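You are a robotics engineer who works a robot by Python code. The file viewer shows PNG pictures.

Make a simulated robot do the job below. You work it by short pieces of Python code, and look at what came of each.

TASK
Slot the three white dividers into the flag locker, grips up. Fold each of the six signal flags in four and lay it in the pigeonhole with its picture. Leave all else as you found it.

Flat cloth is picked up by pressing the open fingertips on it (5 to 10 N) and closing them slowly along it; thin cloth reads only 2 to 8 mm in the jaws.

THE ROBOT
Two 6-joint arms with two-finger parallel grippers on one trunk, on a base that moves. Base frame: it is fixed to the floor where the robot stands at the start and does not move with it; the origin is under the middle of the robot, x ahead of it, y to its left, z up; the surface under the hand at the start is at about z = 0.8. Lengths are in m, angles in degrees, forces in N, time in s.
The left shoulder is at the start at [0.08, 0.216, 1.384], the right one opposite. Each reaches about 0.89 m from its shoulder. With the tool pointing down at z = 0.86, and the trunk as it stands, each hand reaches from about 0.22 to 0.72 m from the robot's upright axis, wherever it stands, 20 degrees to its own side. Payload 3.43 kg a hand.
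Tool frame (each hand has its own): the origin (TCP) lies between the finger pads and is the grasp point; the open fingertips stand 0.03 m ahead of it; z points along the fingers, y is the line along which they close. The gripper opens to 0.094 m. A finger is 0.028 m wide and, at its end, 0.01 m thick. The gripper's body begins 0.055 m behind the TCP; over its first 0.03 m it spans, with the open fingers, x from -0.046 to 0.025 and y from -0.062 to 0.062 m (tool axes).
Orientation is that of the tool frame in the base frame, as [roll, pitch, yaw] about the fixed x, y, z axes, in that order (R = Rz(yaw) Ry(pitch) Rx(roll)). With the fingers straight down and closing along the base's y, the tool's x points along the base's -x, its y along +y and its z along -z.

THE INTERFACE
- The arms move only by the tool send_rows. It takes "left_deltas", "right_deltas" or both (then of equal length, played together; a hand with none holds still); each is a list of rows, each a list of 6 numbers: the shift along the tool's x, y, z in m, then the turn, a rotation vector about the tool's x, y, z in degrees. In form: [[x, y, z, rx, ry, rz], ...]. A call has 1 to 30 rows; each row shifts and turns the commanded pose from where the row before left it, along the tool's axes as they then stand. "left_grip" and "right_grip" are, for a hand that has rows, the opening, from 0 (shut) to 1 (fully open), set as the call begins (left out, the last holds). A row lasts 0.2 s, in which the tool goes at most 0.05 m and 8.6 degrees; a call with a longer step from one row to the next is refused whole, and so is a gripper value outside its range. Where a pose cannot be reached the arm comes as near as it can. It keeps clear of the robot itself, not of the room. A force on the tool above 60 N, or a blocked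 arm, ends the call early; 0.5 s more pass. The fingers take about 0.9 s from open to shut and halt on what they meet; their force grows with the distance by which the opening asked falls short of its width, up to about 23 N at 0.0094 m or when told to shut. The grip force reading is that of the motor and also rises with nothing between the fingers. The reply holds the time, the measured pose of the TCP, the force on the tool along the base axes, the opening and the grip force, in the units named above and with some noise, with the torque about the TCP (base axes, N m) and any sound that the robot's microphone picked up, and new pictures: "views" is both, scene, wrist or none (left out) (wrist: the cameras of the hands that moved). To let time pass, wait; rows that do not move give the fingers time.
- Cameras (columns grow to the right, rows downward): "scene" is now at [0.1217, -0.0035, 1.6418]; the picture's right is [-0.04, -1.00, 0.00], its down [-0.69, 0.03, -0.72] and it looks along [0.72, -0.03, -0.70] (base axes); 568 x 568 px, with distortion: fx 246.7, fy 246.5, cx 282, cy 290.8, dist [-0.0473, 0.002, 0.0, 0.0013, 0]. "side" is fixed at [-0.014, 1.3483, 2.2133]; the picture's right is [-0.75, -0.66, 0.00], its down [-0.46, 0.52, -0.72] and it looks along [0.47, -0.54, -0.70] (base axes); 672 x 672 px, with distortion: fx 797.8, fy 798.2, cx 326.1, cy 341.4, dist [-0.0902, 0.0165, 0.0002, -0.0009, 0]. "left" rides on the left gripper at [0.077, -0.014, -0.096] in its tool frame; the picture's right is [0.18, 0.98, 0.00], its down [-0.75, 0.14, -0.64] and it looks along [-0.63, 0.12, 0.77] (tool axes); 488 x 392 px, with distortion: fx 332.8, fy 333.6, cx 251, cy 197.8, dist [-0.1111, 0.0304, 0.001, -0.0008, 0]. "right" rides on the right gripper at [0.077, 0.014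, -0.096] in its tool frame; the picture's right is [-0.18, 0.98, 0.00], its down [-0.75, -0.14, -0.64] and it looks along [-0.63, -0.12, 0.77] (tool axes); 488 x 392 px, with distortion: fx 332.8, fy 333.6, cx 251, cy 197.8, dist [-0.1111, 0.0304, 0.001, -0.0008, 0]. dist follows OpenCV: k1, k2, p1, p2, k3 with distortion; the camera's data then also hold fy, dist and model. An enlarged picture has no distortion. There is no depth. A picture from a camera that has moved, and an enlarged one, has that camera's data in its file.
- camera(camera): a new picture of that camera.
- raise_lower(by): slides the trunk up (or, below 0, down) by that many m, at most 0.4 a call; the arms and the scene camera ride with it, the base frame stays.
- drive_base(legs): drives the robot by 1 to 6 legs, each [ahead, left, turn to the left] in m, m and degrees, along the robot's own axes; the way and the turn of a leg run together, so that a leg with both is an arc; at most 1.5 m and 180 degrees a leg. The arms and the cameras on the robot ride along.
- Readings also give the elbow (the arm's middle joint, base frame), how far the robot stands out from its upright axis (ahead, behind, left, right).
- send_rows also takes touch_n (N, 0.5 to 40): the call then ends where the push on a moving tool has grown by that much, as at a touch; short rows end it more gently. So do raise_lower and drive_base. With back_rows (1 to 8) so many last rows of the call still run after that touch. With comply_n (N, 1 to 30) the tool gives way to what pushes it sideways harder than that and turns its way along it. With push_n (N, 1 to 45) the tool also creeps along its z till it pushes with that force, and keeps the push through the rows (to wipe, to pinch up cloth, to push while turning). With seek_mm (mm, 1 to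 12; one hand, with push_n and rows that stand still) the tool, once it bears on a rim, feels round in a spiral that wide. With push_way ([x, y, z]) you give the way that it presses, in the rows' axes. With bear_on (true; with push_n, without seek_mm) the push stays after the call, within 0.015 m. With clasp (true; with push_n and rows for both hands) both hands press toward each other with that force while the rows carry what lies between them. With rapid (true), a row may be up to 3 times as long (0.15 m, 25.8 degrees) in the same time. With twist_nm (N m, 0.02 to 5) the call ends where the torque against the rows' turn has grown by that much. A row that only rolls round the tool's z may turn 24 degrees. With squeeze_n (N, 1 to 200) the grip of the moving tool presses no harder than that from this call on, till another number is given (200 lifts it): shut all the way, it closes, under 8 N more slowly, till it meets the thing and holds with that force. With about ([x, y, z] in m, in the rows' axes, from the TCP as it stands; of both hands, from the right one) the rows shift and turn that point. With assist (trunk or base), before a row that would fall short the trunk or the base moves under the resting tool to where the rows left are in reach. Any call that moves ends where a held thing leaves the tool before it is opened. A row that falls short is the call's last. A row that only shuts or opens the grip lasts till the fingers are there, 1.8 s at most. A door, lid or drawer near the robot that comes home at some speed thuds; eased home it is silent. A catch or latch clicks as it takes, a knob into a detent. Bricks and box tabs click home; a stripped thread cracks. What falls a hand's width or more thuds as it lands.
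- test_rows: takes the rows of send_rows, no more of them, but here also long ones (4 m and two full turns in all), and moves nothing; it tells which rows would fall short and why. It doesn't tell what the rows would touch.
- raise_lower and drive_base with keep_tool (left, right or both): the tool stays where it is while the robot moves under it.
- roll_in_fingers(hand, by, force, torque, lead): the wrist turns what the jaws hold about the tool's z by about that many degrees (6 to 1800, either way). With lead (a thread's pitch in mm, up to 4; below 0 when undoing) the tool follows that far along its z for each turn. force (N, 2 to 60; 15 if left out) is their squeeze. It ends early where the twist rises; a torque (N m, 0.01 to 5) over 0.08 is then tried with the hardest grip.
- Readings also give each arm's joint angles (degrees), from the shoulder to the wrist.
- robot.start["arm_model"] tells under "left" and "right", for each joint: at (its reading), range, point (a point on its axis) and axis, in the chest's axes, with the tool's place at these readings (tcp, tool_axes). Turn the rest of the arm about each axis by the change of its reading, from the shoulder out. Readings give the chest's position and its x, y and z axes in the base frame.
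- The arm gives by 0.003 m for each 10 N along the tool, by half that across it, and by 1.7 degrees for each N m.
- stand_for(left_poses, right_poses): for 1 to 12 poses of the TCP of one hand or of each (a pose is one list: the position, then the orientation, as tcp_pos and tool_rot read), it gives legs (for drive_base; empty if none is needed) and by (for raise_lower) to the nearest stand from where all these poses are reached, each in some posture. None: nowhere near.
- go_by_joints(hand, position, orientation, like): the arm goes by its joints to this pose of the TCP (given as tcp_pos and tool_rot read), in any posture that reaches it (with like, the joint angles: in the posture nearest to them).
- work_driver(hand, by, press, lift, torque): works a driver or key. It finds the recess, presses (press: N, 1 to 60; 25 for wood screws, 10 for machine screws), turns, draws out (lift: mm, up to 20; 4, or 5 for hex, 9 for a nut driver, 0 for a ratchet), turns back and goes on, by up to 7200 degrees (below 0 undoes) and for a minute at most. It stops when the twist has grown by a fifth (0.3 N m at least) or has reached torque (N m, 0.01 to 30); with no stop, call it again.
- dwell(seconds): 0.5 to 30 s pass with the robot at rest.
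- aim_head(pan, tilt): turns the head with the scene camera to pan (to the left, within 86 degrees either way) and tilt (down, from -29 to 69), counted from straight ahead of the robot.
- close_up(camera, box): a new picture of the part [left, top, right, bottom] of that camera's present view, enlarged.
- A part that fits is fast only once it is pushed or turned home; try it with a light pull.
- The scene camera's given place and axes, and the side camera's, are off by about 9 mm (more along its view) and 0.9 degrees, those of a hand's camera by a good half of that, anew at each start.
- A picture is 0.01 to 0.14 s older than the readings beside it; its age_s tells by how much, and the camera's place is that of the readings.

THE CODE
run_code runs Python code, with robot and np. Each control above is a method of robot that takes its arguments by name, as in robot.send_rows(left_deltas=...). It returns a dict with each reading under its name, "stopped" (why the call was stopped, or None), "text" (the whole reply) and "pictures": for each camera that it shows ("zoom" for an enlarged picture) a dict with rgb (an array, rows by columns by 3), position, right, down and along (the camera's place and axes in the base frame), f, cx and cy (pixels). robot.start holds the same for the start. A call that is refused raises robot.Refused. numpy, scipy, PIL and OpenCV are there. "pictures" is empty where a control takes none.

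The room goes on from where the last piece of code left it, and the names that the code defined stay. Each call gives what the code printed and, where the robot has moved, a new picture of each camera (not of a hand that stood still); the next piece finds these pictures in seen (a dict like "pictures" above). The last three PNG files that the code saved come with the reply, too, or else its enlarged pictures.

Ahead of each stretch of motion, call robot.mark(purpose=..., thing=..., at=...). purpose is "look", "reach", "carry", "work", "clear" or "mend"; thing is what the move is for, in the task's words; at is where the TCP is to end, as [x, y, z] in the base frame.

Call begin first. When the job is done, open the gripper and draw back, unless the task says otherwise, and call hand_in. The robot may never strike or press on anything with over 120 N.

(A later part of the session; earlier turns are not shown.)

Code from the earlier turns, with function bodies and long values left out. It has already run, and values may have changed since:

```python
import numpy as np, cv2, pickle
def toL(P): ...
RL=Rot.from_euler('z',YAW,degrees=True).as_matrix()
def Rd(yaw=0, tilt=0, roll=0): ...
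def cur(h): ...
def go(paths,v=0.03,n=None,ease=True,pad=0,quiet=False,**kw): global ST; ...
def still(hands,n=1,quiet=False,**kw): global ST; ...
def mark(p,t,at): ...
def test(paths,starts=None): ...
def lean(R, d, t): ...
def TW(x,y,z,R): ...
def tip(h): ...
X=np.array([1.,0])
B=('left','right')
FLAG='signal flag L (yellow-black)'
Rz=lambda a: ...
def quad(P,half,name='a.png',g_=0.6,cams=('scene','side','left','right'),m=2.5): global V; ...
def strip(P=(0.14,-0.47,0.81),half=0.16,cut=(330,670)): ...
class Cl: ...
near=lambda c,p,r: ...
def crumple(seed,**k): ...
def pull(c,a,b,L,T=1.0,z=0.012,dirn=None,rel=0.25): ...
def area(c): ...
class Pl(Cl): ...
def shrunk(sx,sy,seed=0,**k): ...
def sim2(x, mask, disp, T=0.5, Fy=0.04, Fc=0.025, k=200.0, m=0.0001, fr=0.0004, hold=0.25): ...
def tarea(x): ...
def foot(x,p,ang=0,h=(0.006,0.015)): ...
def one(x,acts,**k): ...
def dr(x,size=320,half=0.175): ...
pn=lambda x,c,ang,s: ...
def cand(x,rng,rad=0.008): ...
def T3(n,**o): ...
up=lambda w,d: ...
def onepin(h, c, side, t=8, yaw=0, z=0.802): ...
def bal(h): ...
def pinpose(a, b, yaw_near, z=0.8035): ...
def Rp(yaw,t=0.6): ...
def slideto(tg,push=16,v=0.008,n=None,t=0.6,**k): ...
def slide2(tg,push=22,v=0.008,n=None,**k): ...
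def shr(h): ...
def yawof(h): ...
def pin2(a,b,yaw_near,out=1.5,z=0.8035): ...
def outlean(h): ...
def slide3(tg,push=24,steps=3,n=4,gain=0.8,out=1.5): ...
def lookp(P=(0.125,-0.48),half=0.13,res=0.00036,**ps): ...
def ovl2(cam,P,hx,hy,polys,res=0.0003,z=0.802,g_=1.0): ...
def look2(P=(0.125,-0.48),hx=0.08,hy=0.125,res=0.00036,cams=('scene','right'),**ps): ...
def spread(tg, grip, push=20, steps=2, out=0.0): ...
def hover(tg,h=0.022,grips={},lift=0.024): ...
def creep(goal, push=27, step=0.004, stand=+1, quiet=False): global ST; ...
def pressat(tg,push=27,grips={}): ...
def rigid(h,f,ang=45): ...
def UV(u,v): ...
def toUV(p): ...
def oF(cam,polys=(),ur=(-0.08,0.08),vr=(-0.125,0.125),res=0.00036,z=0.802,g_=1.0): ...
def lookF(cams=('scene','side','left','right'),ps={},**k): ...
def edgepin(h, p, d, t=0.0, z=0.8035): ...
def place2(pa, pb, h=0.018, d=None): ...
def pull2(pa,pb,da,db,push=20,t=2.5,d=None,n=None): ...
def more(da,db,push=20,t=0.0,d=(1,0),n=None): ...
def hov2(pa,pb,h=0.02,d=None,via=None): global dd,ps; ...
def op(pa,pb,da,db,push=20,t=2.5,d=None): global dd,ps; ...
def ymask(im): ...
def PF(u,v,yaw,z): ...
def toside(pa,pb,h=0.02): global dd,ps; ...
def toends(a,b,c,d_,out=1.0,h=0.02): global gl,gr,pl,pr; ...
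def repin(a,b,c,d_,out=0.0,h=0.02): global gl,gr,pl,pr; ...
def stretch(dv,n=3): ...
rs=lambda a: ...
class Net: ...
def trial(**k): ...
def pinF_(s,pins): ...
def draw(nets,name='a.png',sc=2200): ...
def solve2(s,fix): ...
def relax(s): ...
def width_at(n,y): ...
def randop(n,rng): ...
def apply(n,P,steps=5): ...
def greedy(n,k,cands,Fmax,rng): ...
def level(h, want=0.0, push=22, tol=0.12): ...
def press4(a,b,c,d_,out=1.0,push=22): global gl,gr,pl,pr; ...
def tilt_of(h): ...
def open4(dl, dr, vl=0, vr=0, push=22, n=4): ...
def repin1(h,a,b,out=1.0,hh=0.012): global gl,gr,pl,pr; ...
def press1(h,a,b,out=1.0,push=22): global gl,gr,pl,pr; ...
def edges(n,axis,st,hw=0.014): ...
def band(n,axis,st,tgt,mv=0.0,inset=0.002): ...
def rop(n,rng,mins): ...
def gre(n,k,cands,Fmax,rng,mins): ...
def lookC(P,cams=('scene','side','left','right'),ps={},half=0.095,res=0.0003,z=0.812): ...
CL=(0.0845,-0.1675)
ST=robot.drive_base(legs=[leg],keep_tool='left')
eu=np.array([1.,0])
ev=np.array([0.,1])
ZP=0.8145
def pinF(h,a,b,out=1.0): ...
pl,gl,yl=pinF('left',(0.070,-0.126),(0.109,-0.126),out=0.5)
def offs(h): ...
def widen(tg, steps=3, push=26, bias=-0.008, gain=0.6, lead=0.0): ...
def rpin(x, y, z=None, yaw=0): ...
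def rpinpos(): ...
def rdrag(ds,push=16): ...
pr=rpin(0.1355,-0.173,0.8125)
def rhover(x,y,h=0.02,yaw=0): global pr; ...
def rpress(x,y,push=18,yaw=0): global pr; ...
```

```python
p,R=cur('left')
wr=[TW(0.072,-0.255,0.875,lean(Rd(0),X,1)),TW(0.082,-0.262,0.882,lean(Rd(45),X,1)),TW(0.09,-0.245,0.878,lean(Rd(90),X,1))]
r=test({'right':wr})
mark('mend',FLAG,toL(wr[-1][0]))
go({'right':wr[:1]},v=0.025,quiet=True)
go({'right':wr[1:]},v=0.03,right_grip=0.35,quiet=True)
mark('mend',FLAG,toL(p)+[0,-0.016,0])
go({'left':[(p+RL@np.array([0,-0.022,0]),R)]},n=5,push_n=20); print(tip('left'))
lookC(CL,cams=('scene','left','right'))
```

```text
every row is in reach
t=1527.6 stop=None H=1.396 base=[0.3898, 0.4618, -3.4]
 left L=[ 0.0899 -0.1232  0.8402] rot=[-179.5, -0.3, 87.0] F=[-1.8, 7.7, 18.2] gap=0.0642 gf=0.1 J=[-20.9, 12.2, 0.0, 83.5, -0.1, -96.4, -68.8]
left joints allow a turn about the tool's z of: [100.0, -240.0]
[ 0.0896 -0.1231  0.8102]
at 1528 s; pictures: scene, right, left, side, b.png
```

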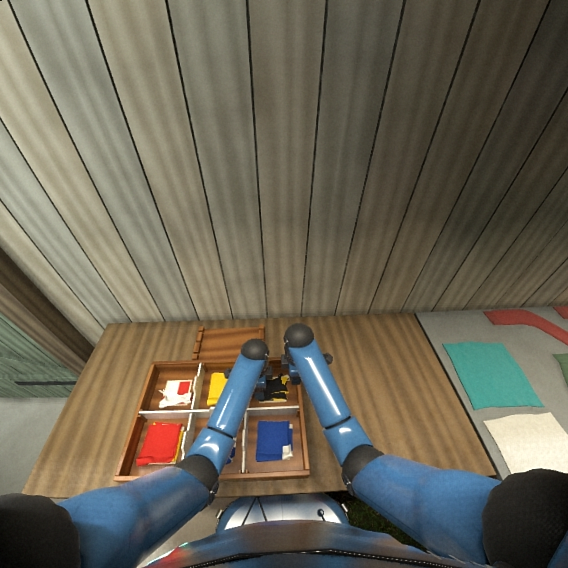

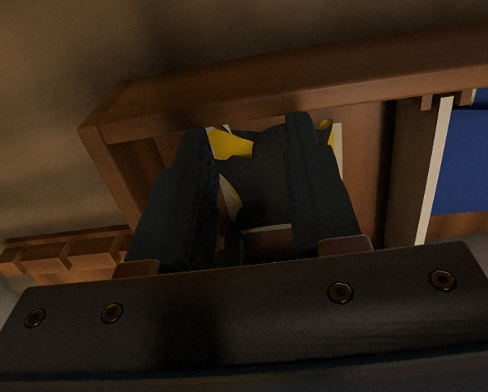

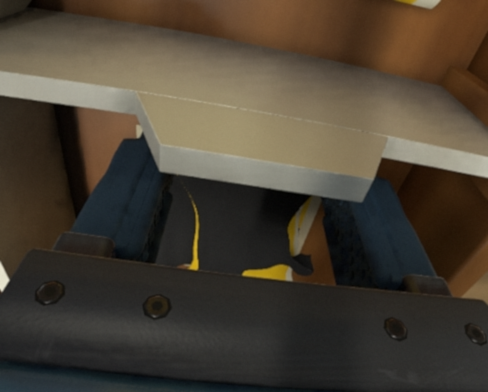

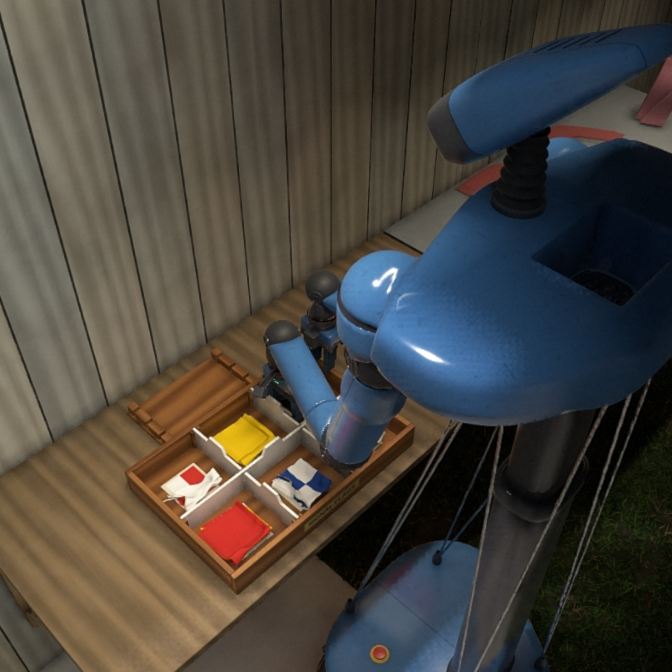

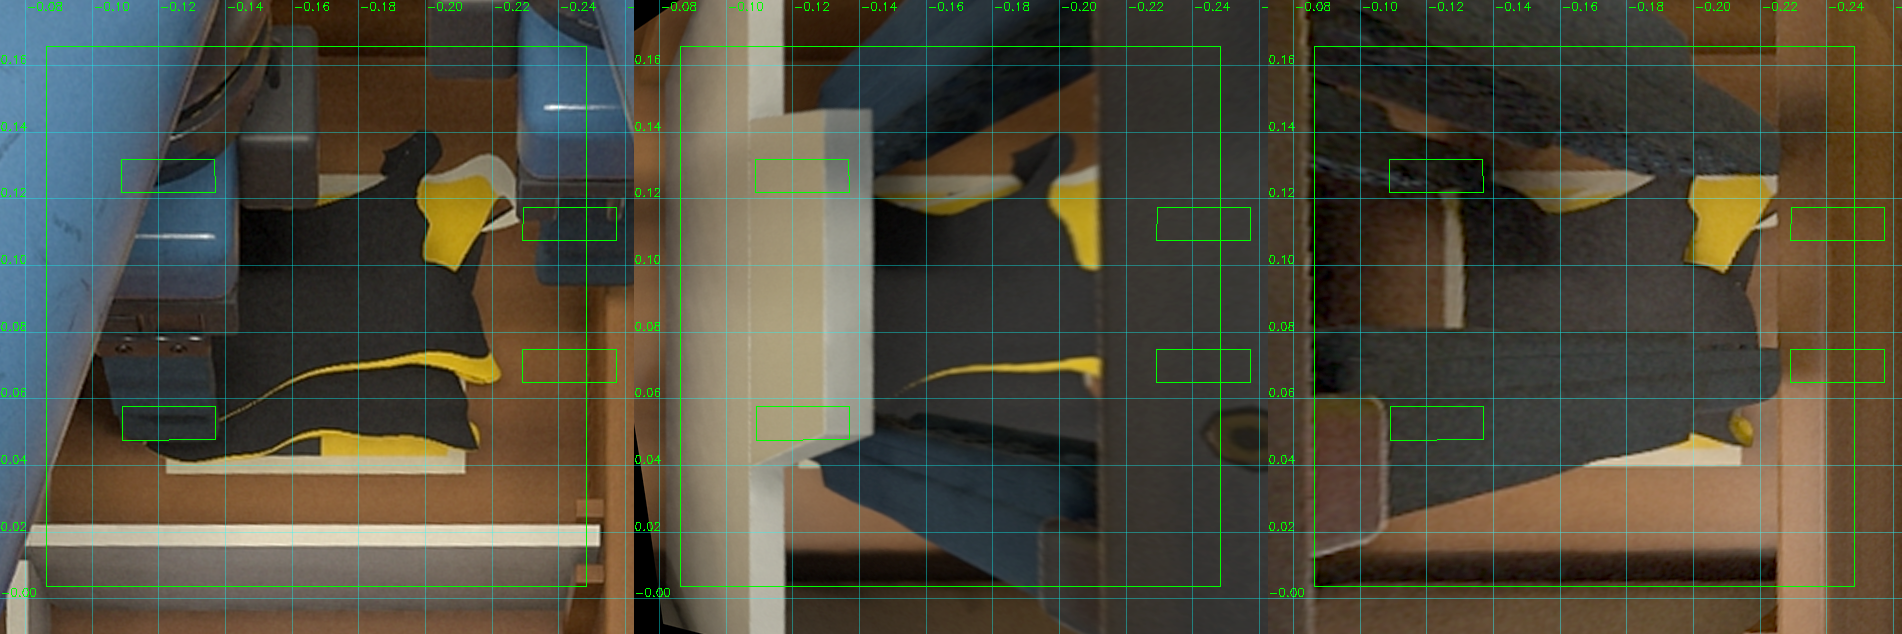

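```python
pr,gr,yr=pinF('right',(0.070,-0.2275),(0.122,-0.2275),out=0.3)
mark('mend',FLAG,toL(pr[0]))
go({'right':[TW(0.094,-0.229,0.868,Rd(90)),up(pr,0.012)]},v=0.018,right_grip=gr)
press1('right',(0.070,-0.2275),(0.122,-0.2275),out=0.3,push=24)
widen({'right':(0.015,0.0,0.0)},steps=3,push=24)
lookC(CL,cams=('scene','left','right'))
```

```text
t=1530.3 stop=None H=1.396 base=[0.3898, 0.4618, -3.4]
 right L=[ 0.0955 -0.2288  0.8564] rot=[-179.7, 0.0, -93.2] F=[2.0, -0.9, 2.3] gap=0.0416 gf=0.1 J=[-23.0, 14.0, 0.0, 84.0, -0.1, -97.8, -67.2]
right joints allow a turn about the tool's z of: [130.0, -100.0]
right F [-1.4 -2.6 24.8] load share to the far/left finger -0.76 tilt -0.10 tip [ 0.0964 -0.228   0.81  ] gap 0.0416
right Fu 5.0 Fv -2.0 Fz 21.8 off -0.025 tilt -0.10 [ 0.0972 -0.2274  0.8099] 0.0472
right Fu 7.4 Fv -0.8 Fz 23.0 off -0.028 tilt -0.10 [ 0.0956 -0.2271  0.8099] 0.0512
right Fu 3.5 Fv 0.1 Fz 22.9 off 0.014 tilt -0.40 [ 0.0928 -0.2271  0.81  ] 0.0572
at 1536 s; pictures: scene, right, side, b.png
```

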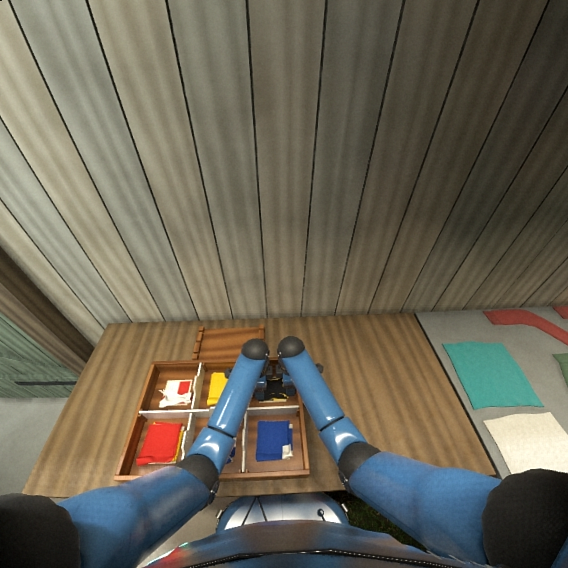

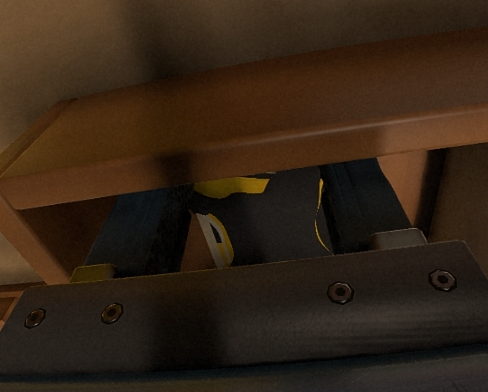

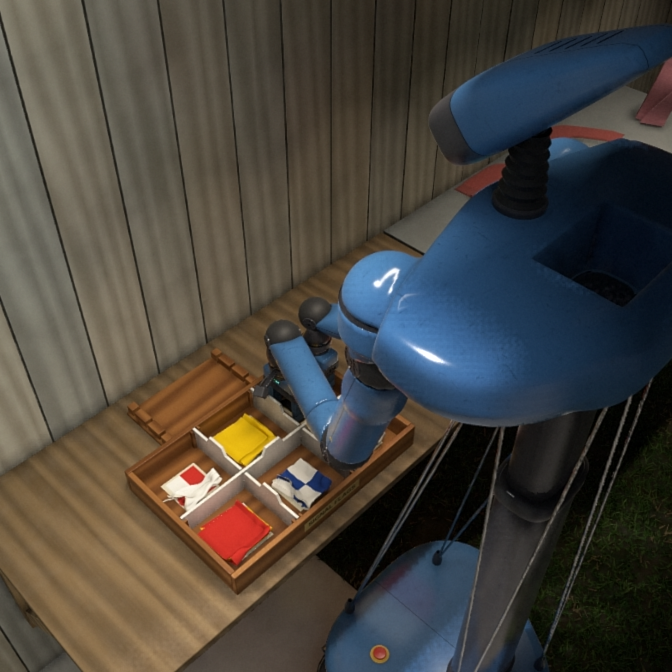

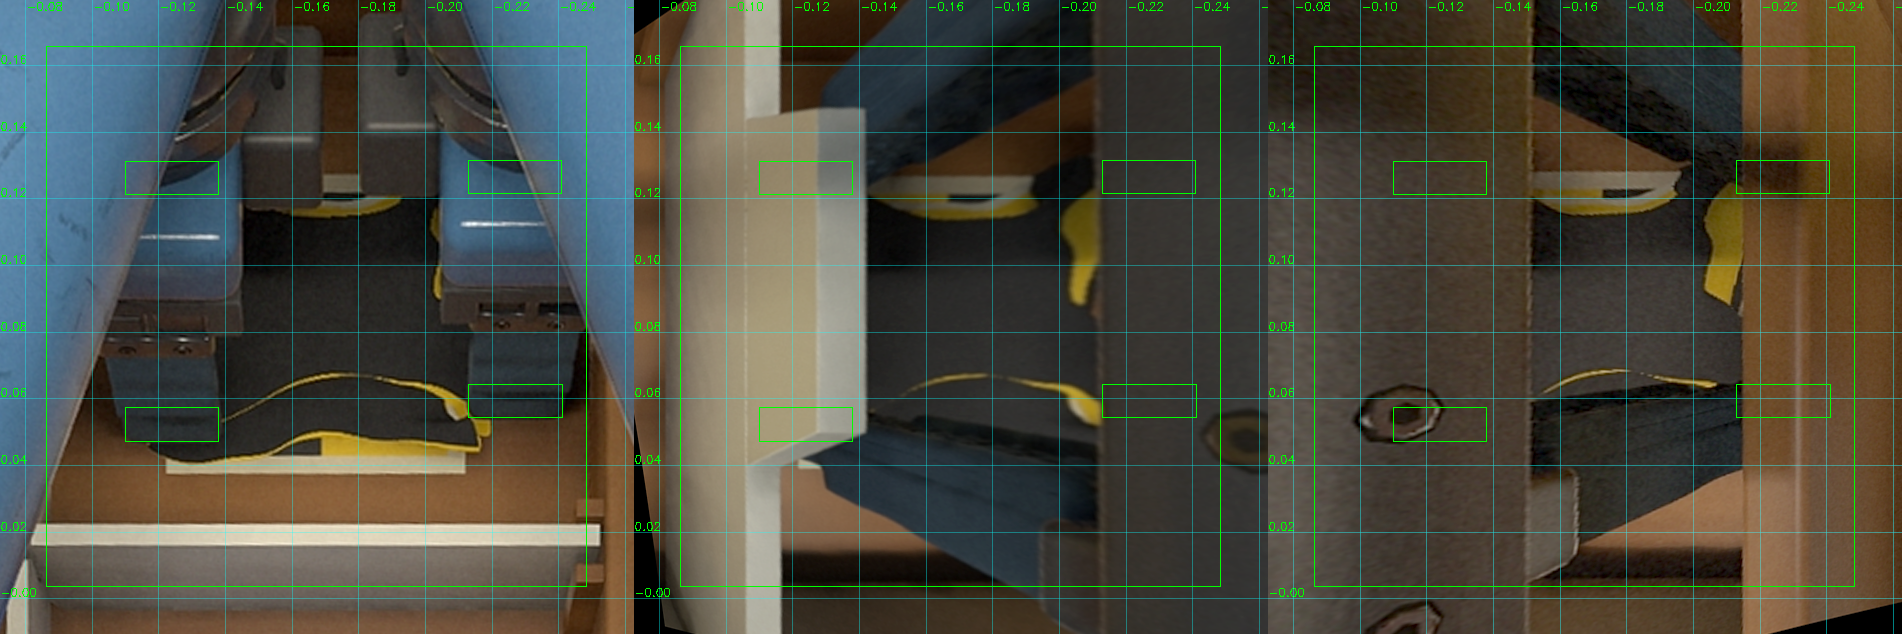

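```python
widen({'right':(0.015,0.003,-0.002),'left':(0.009,0.003,0.014)},steps=3,push=26)
lookC(CL,cams=('scene','left','right'))
```

```text
right Fu 5.1 Fv 1.2 Fz 25.5 off -0.015 tilt -0.20 [ 0.0898 -0.227   0.8099] 0.0632
left Fu 0.7 Fv -2.2 Fz 25.5 off -0.001 tilt -0.40 [ 0.0891 -0.1237  0.8101] 0.0668
right Fu 4.8 Fv 3.4 Fz 25.8 off -0.020 tilt -0.20 [ 0.088  -0.2272  0.8099] 0.0692
left Fu 3.3 Fv -6.3 Fz 27.1 off -0.032 tilt -0.70 [ 0.0881 -0.1205  0.8098] 0.072
right Fu 6.6 Fv 3.9 Fz 24.3 off -0.024 tilt -0.10 [ 0.0857 -0.2275  0.8099] 0.0752
left Fu -0.3 Fv -10.9 Fz 27.3 off -0.012 tilt -1.00 [ 0.0864 -0.1178  0.8096] 0.076
at 1539 s; pictures: scene, right, left, side, b.png
```

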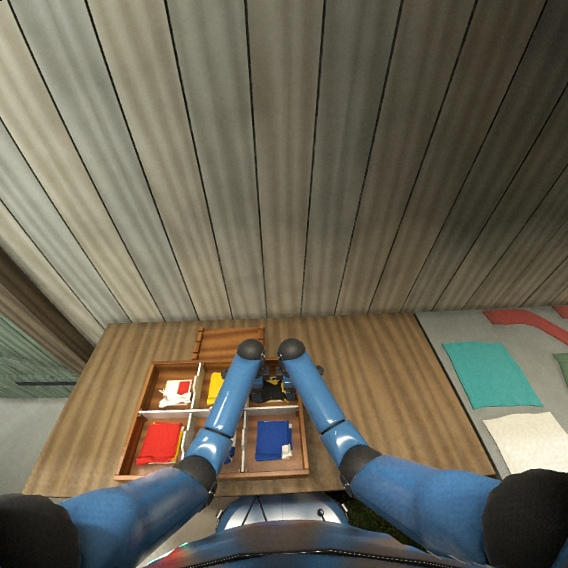

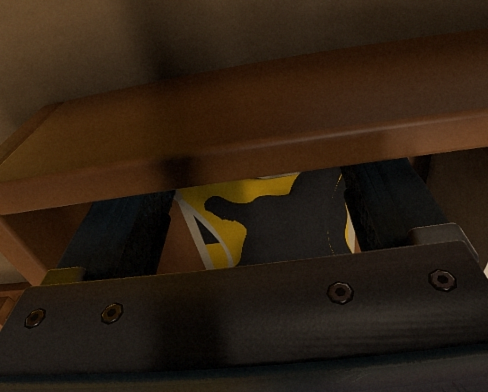

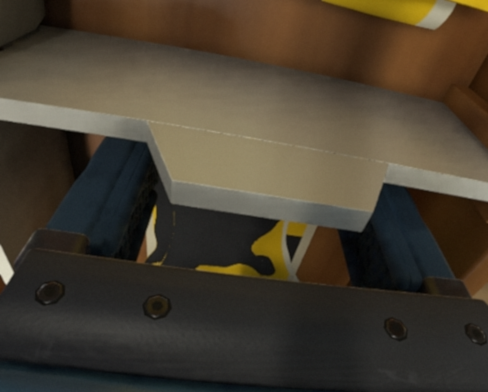

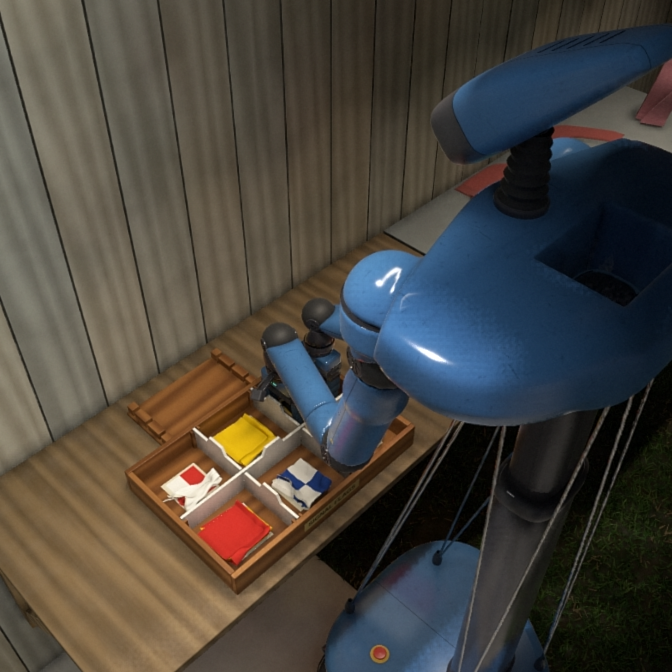

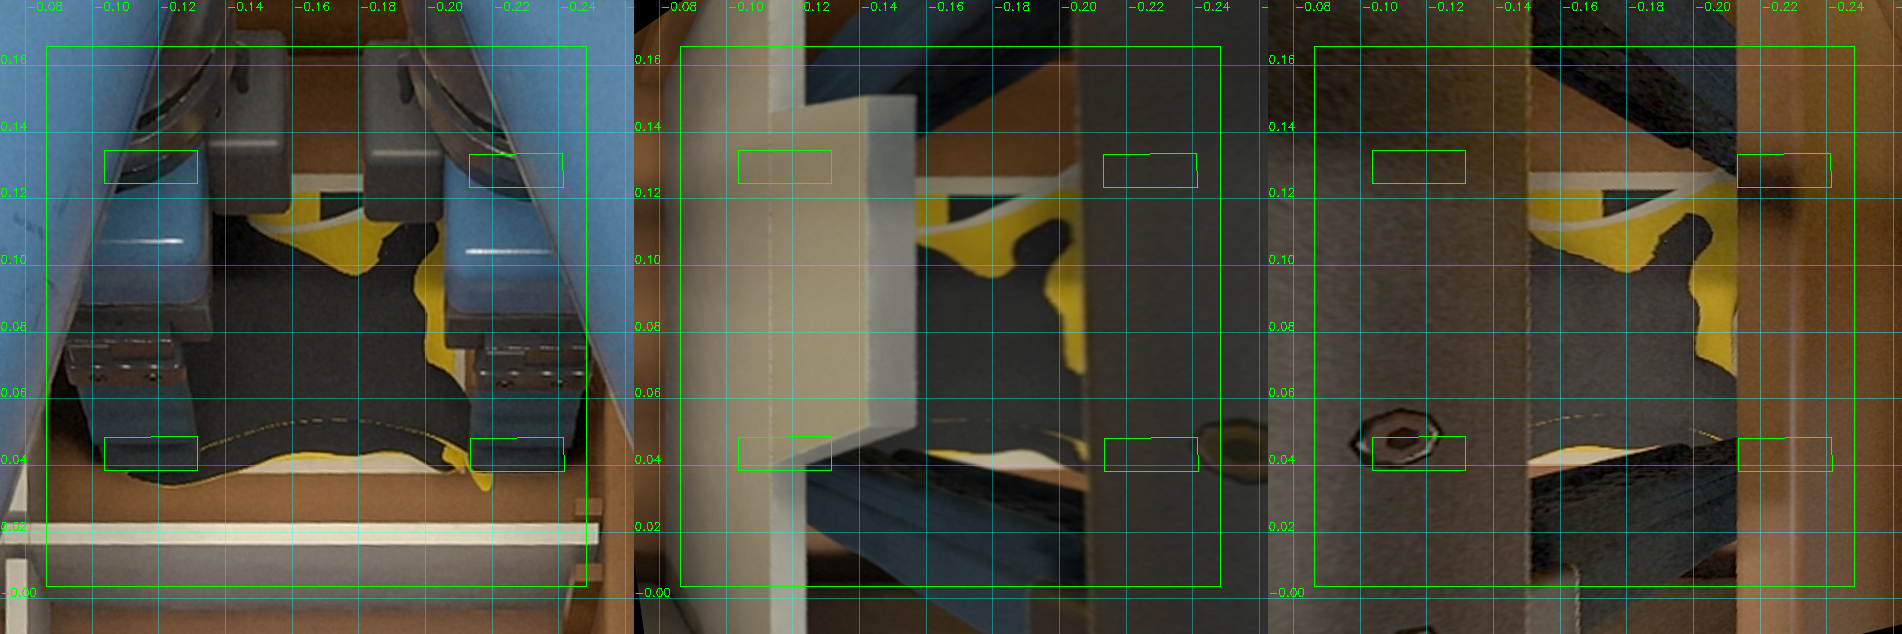

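```python
mark('mend',FLAG,[0.078,-0.18,0.89])
go({h:[(cur(h)[0]+[0,0,0.024],cur(h)[1])] for h in B},v=0.01,quiet=True)
go({'left':[TW(0.085,-0.115,0.885,lean(Rd(-90),X,2)),TW(0.085,-0.085,0.90,lean(Rd(-90),X,3)),TW(0.085,-0.03,0.90,lean(Rd(-90),X,3))],'right':[TW(0.085,-0.226,0.85,Rd(90)),TW(0.082,-0.222,0.865,Rd(90)),TW(0.078,-0.212,0.87,Rd(90))]},v=0.022,right_grip=0.45)
lookC(CL,cams=('scene','left','right'))
```

```text
t=1543.3 stop=None H=1.396 base=[0.3898, 0.4618, -3.4]
 left L=[ 0.0839 -0.03    0.9294] rot=[177.4, 0.1, 86.9] F=[0.8, 0.1, -2.3] gap=0.0768 gf=0.0 J=[-8.7, 7.5, 0.0, 106.1, -0.4, -111.0, -81.2]
 right L=[ 0.0772 -0.2119  0.8996] rot=[179.8, 0.0, -92.9] F=[1.0, -0.5, 1.1] gap=0.0422 gf=0.1 J=[-26.0, 13.1, 0.0, 93.2, 0.0, -106.5, -64.4]
left joints allow a turn about the tool's z of: [90.0, -250.0]
right joints allow a turn about the tool's z of: [230.0, -100.0]
at 1543 s; pictures: scene, right, left, side, b.png
```

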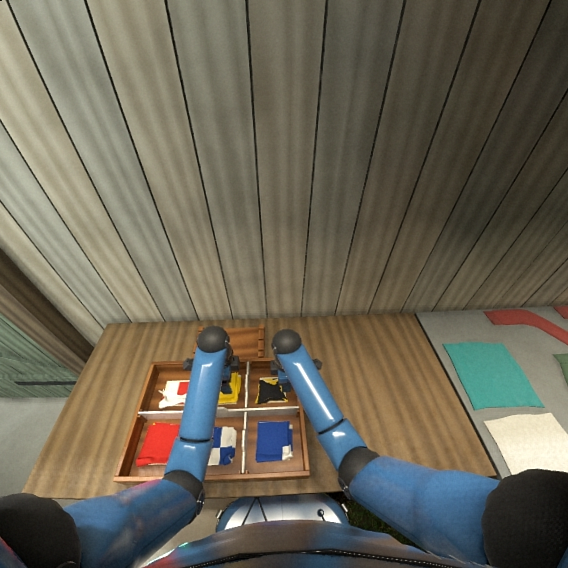

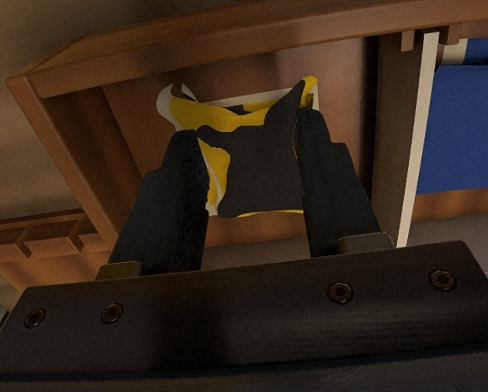

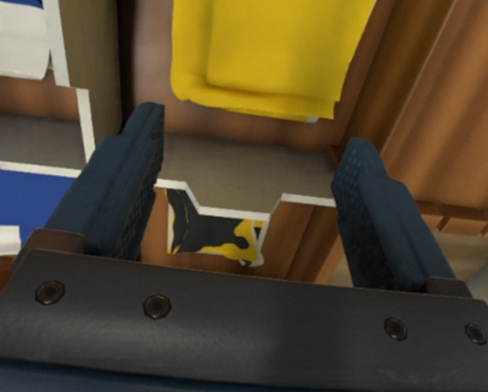

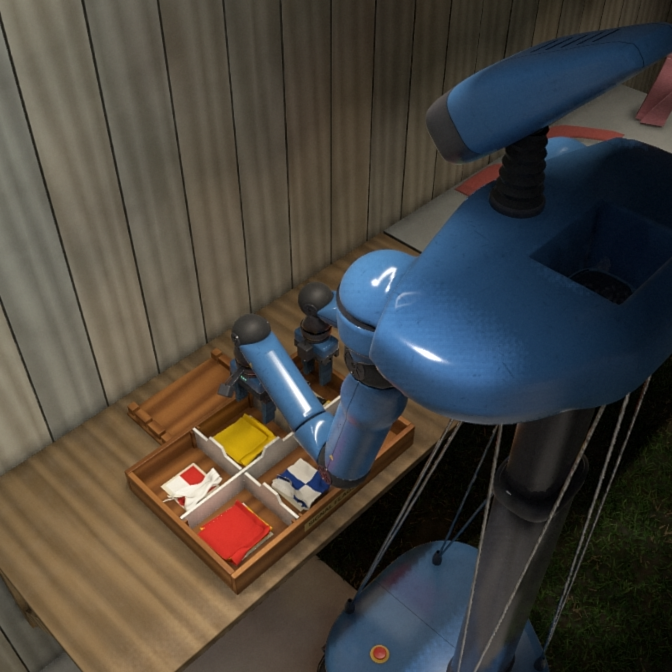

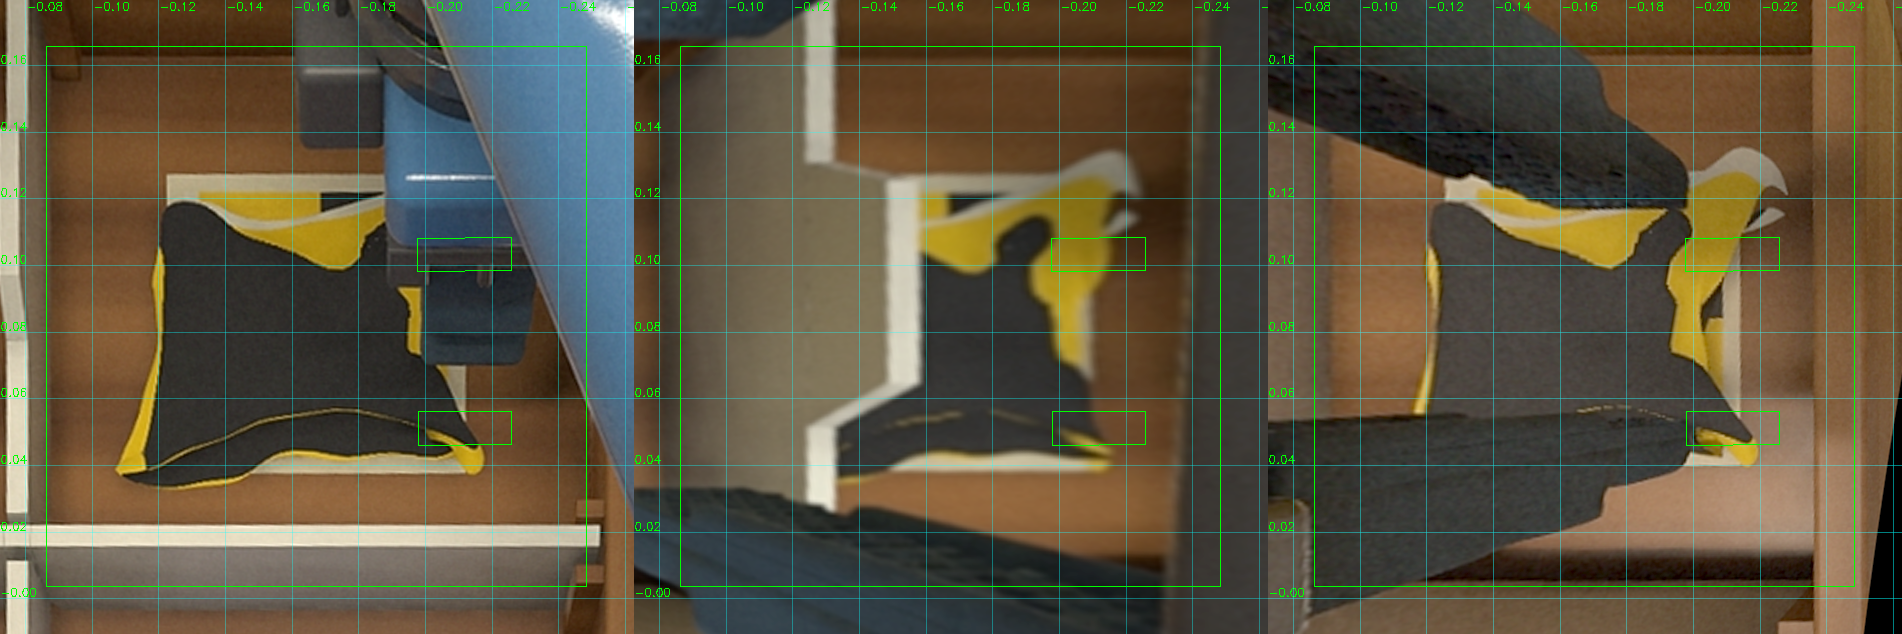

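```python
def hoverC(h,a,b,hh=0.012,out=0.5):
    global pl,pr,gl,gr
    w,g,y=pinF(h,a,b,out); mark('mend',FLAG,toL(w[0]))
    if tip(h)[2]<0.818: go({h:[(cur(h)[0]+np.array([0,0,0.024]),cur(h)[1])]},v=0.012,quiet=True)
    go({h:[up(w,hh)]},v=0.016,quiet=True,**{h+'_grip':g}); return w
w=hoverC('right',(0.0585,-0.168),(0.099,-0.168))
press1('right',(0.0585,-0.168),(0.099,-0.168),out=0.5,push=28)
widen({'right':(0.0,0.027,0.0)},steps=4,push=28)
lookC(CL,cams=('scene','left','right'))
```

```text
right F [-3.5 -2.5 28.5] load share to the far/left finger -0.60 tilt 0.10 tip [ 0.079  -0.1681  0.8105] gap 0.0304
right Fu -2.3 Fv -0.8 Fz 25.9 off -0.015 tilt -0.20 [ 0.0825 -0.1681  0.8104] 0.0382
right Fu -4.2 Fv -3.8 Fz 26.2 off -0.006 tilt -0.40 [ 0.0856 -0.1679  0.8103] 0.0448
right Fu -6.1 Fv -3.7 Fz 28.3 off 0.007 tilt -0.40 [ 0.0886 -0.1678  0.8103] 0.0506
right Fu -5.1 Fv -2.8 Fz 28.0 off -0.003 tilt -0.30 [ 0.0917 -0.1677  0.8103] 0.058
at 1550 s; pictures: scene, right, side, b.png
```

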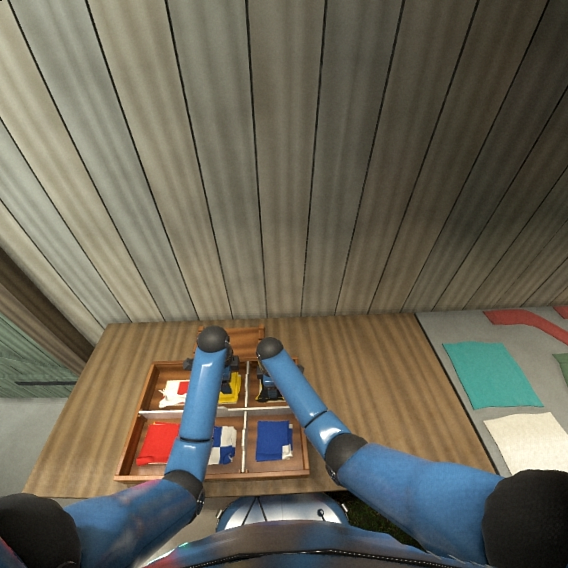

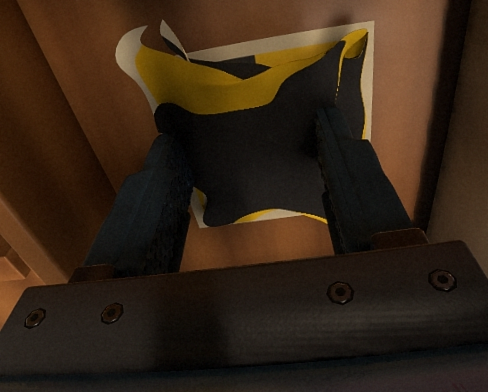

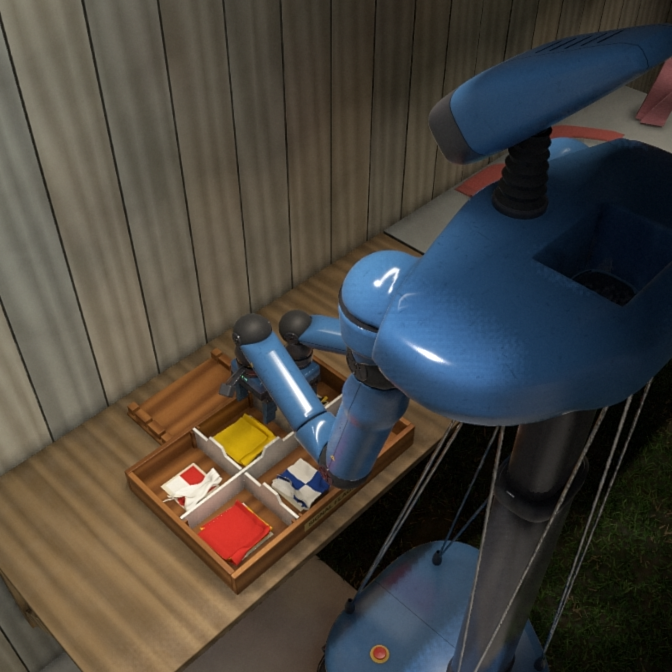

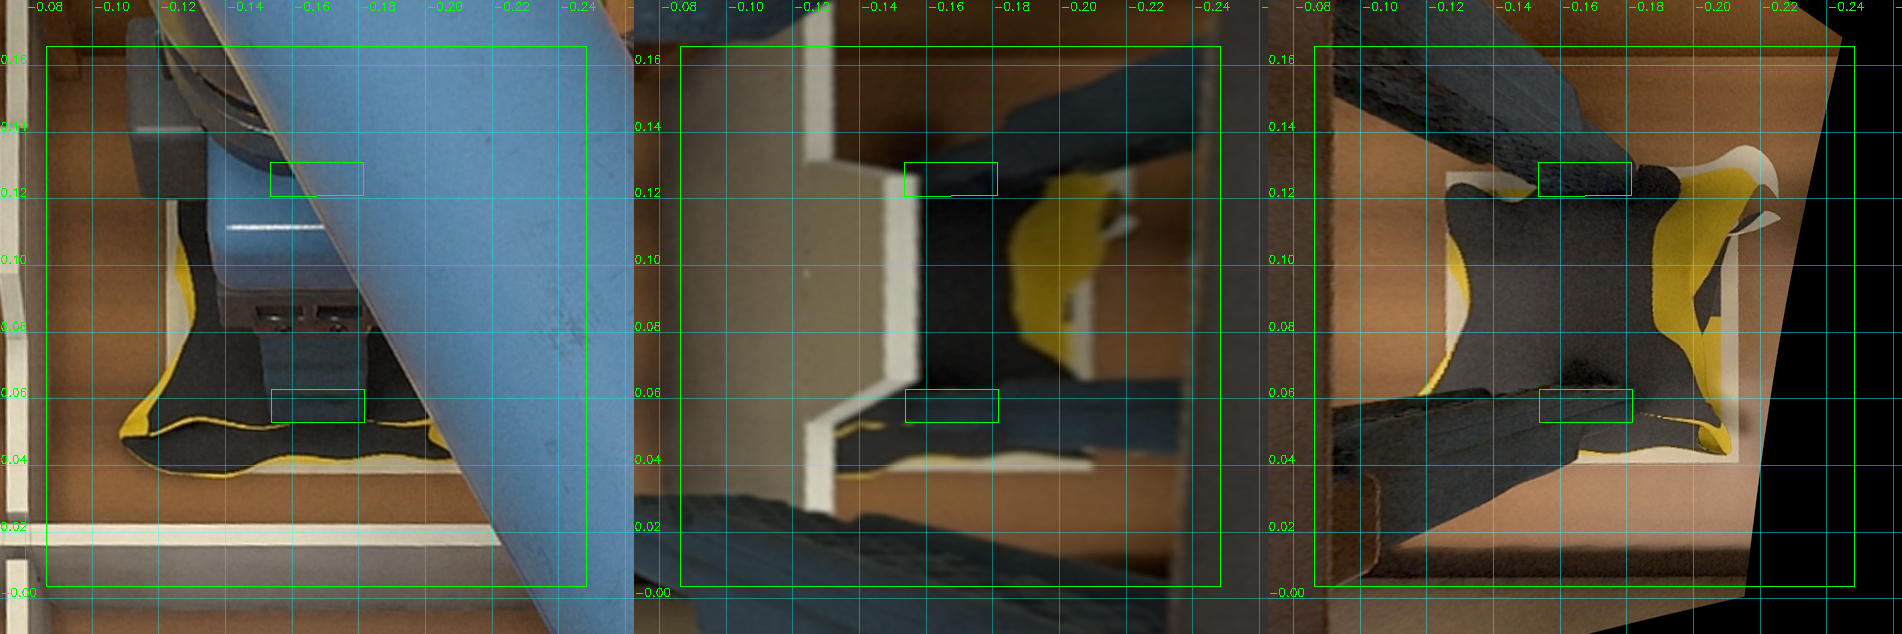

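```python
w=TW(0.09,-0.16,ZP,Rd(0))
mark('mend',FLAG,toL(w[0]))
go({'right':[(cur('right')[0]+[0,0,0.028],cur('right')[1])]},v=0.012,quiet=True)
r=test({'right':[TW(0.091,-0.165,0.84,Rd(45)),up(w,0.018)]})
go({'right':[TW(0.091,-0.165,0.84,Rd(45)),up(w,0.018)]},v=0.03,right_grip=0.45)
lookC(CL,cams=('scene','left','right'),ps={'right':w})
```

```text
every row is in reach
t=1555.5 stop=None H=1.396 base=[0.3898, 0.4618, -3.4]
 right L=[ 0.0902 -0.1598  0.8622] rot=[179.9, 0.1, 176.6] F=[1.6, -1.1, 2.3] gap=0.0426 gf=0.1 J=[-31.1, 18.3, 0.0, 79.1, 0.1, -97.2, 31.1]
right joints allow a turn about the tool's z of: [140.0, -200.0]
at 1555 s; pictures: scene, right, side, b.png
```

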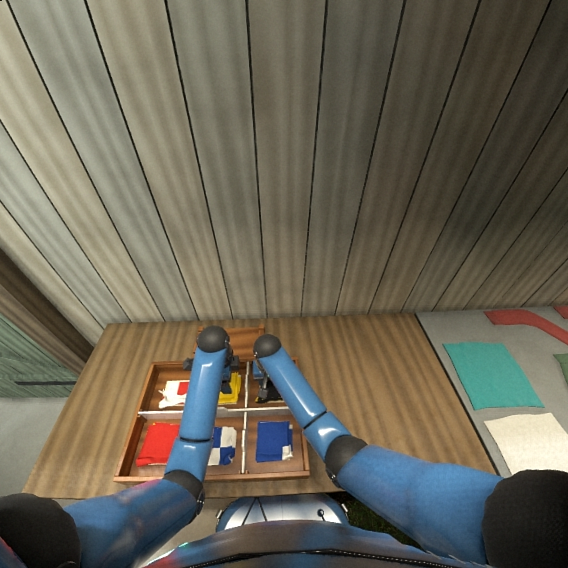

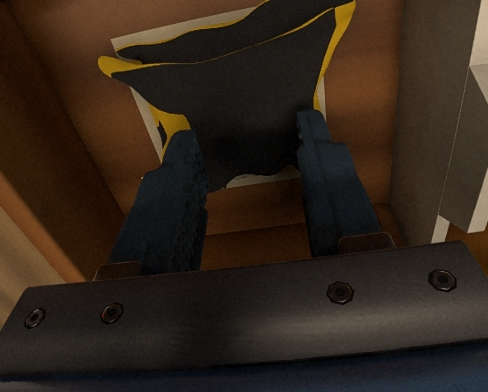

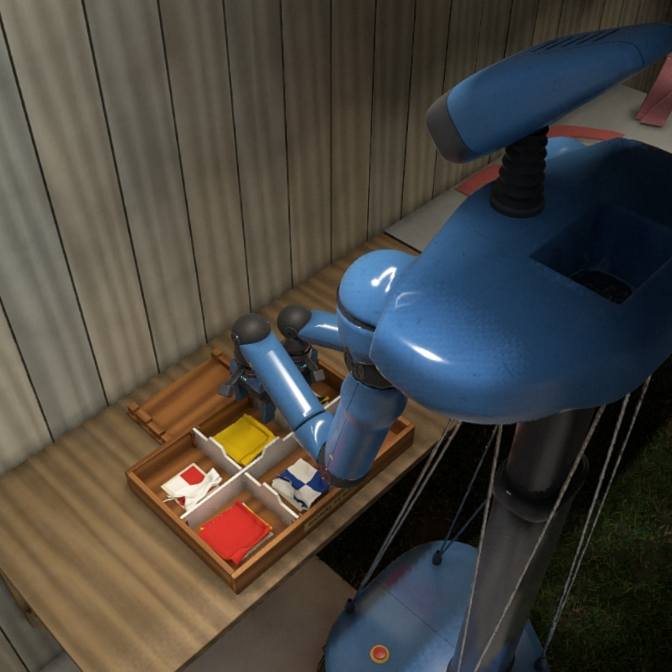

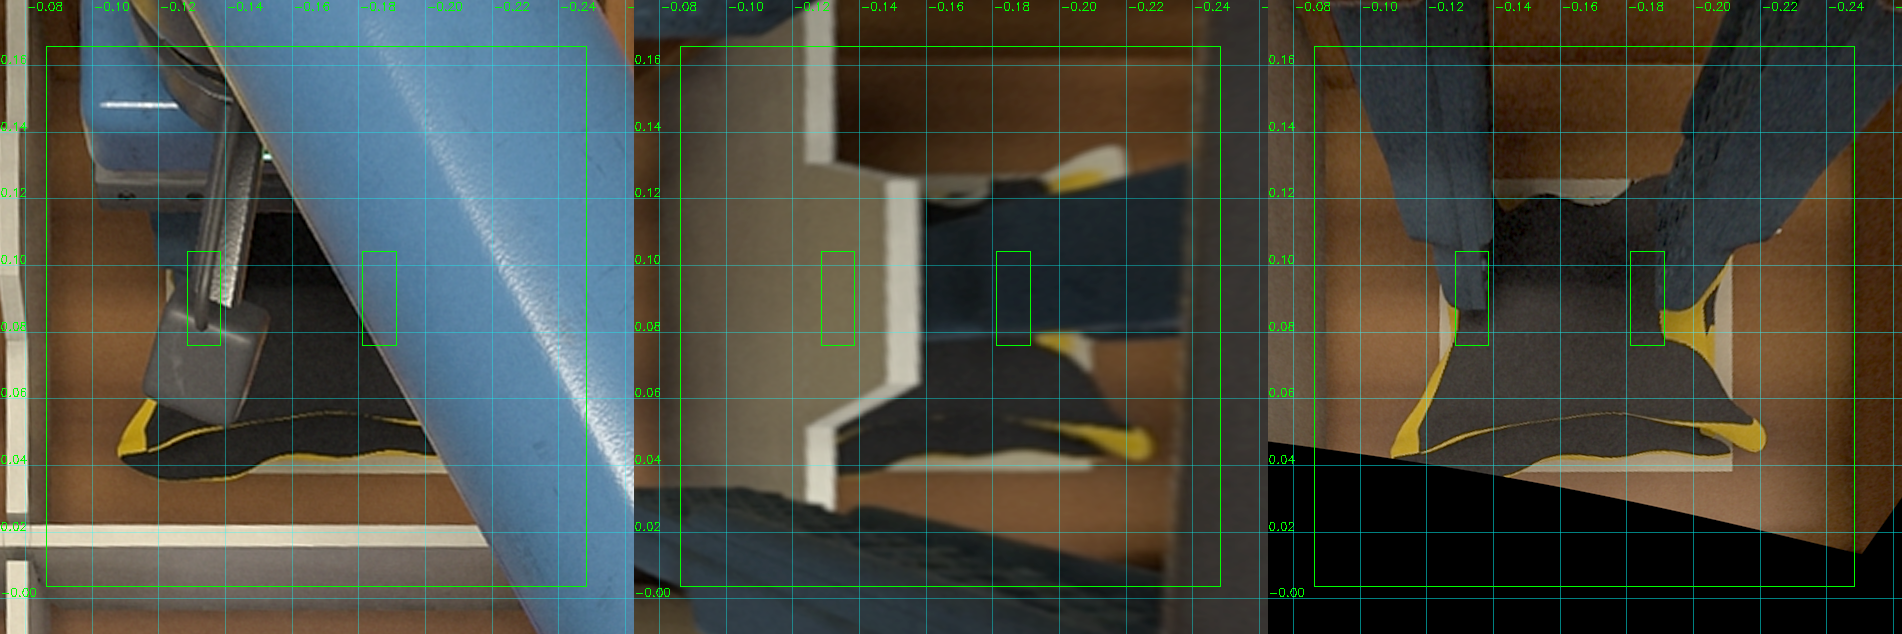

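```python
def widen(tg,steps=3,push=26,bias=-0.008,gain=0.6):
    # tg: hand -> (near/right pin's shift outward, far/left pin's shift outward, shift across); the tips' loads are kept even
    g0={h:ST[h+'_finger_gap'] for h in tg}; ax={}
    for h in tg:
        t,s,e=tilt_of(h); a=s*e[:2]/np.linalg.norm(e[:2]); ax[h]=(a,ev if abs(a@eu)>0.5 else eu)
    h0=list(tg)[0]; q=tip(h0)[:2]+ax[h0][0]*(tg[h0][1]-tg[h0][0])/2+ax[h0][1]*tg[h0][2]; mark('mend',FLAG,[*q,ZP+0.027])
    for i in range(1,steps+1):
        f=i/steps; w={}; k={}
        for h,(dn,df,dv) in tg.items():
            p,R=cur(h); o,Fz,t,s,e,F=offs(h); b=bias[h] if isinstance(bias,dict) else bias; c=float(np.clip(-gain*1.7*Fz*(o-b),-0.7,0.7))
            Rn=lean(R,-s*e[:2],c) if abs(c)>0.08 else R
            w[h]=[(p+0.03*R[:,2]-0.03*Rn[:,2]+RL@np.array([*((df-dn)/2/steps*ax[h][0]+dv/steps*ax[h][1]),0]),Rn)]
            if dn+df: k[h+'_grip']=float(min(1,(g0[h]+f*(dn+df)+0.001)/0.094))
        go(w,n=2,pad=1,push_n=push,quiet=True,**k)
        for h in tg:
            o,Fz,t,s,e,F=offs(h)
            print(h,'F',F.round(1),'off %.3f tilt %.2f'%(o,t),tip(h).round(4),ST[h+'_finger_gap'])
        if ST['stopped']: print('STOP',ST['stopped']); break
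w=TW(0.091,-0.1595,0.8135,Rd(0)); mark('mend',FLAG,toL(w[0]))
go({'right':[up(w,0.006),w]},v=0.01,quiet=True); still(['right'],5,push_n=32,quiet=True); bal('right')
widen({'right':(0.0,0.028,0.0)},steps=4,push=32,bias=0.0)
lookC(CL,cams=('scene','left','right'))
```

```text
right F [-3.5 -3.2 33.1] load share to the far/left finger -0.32 tilt -0.20 tip [ 0.0913 -0.1594  0.8106] gap 0.0426
right F [-2.6 -5.7 31.8] off 0.005 tilt -0.20 [ 0.0916 -0.1564  0.8106] 0.0492
right F [-1.5 -4.3 29.9] off 0.003 tilt -0.20 [ 0.0922 -0.1522  0.8105] 0.0552
right F [-1.3 -5.2 31.5] off 0.004 tilt -0.30 [ 0.0924 -0.149   0.8105] 0.0622
right F [-0.4 -3.9 31.5] off -0.003 tilt -0.40 [ 0.0924 -0.1453  0.8104] 0.0702
at 1562 s; pictures: scene, right, side, b.png
```

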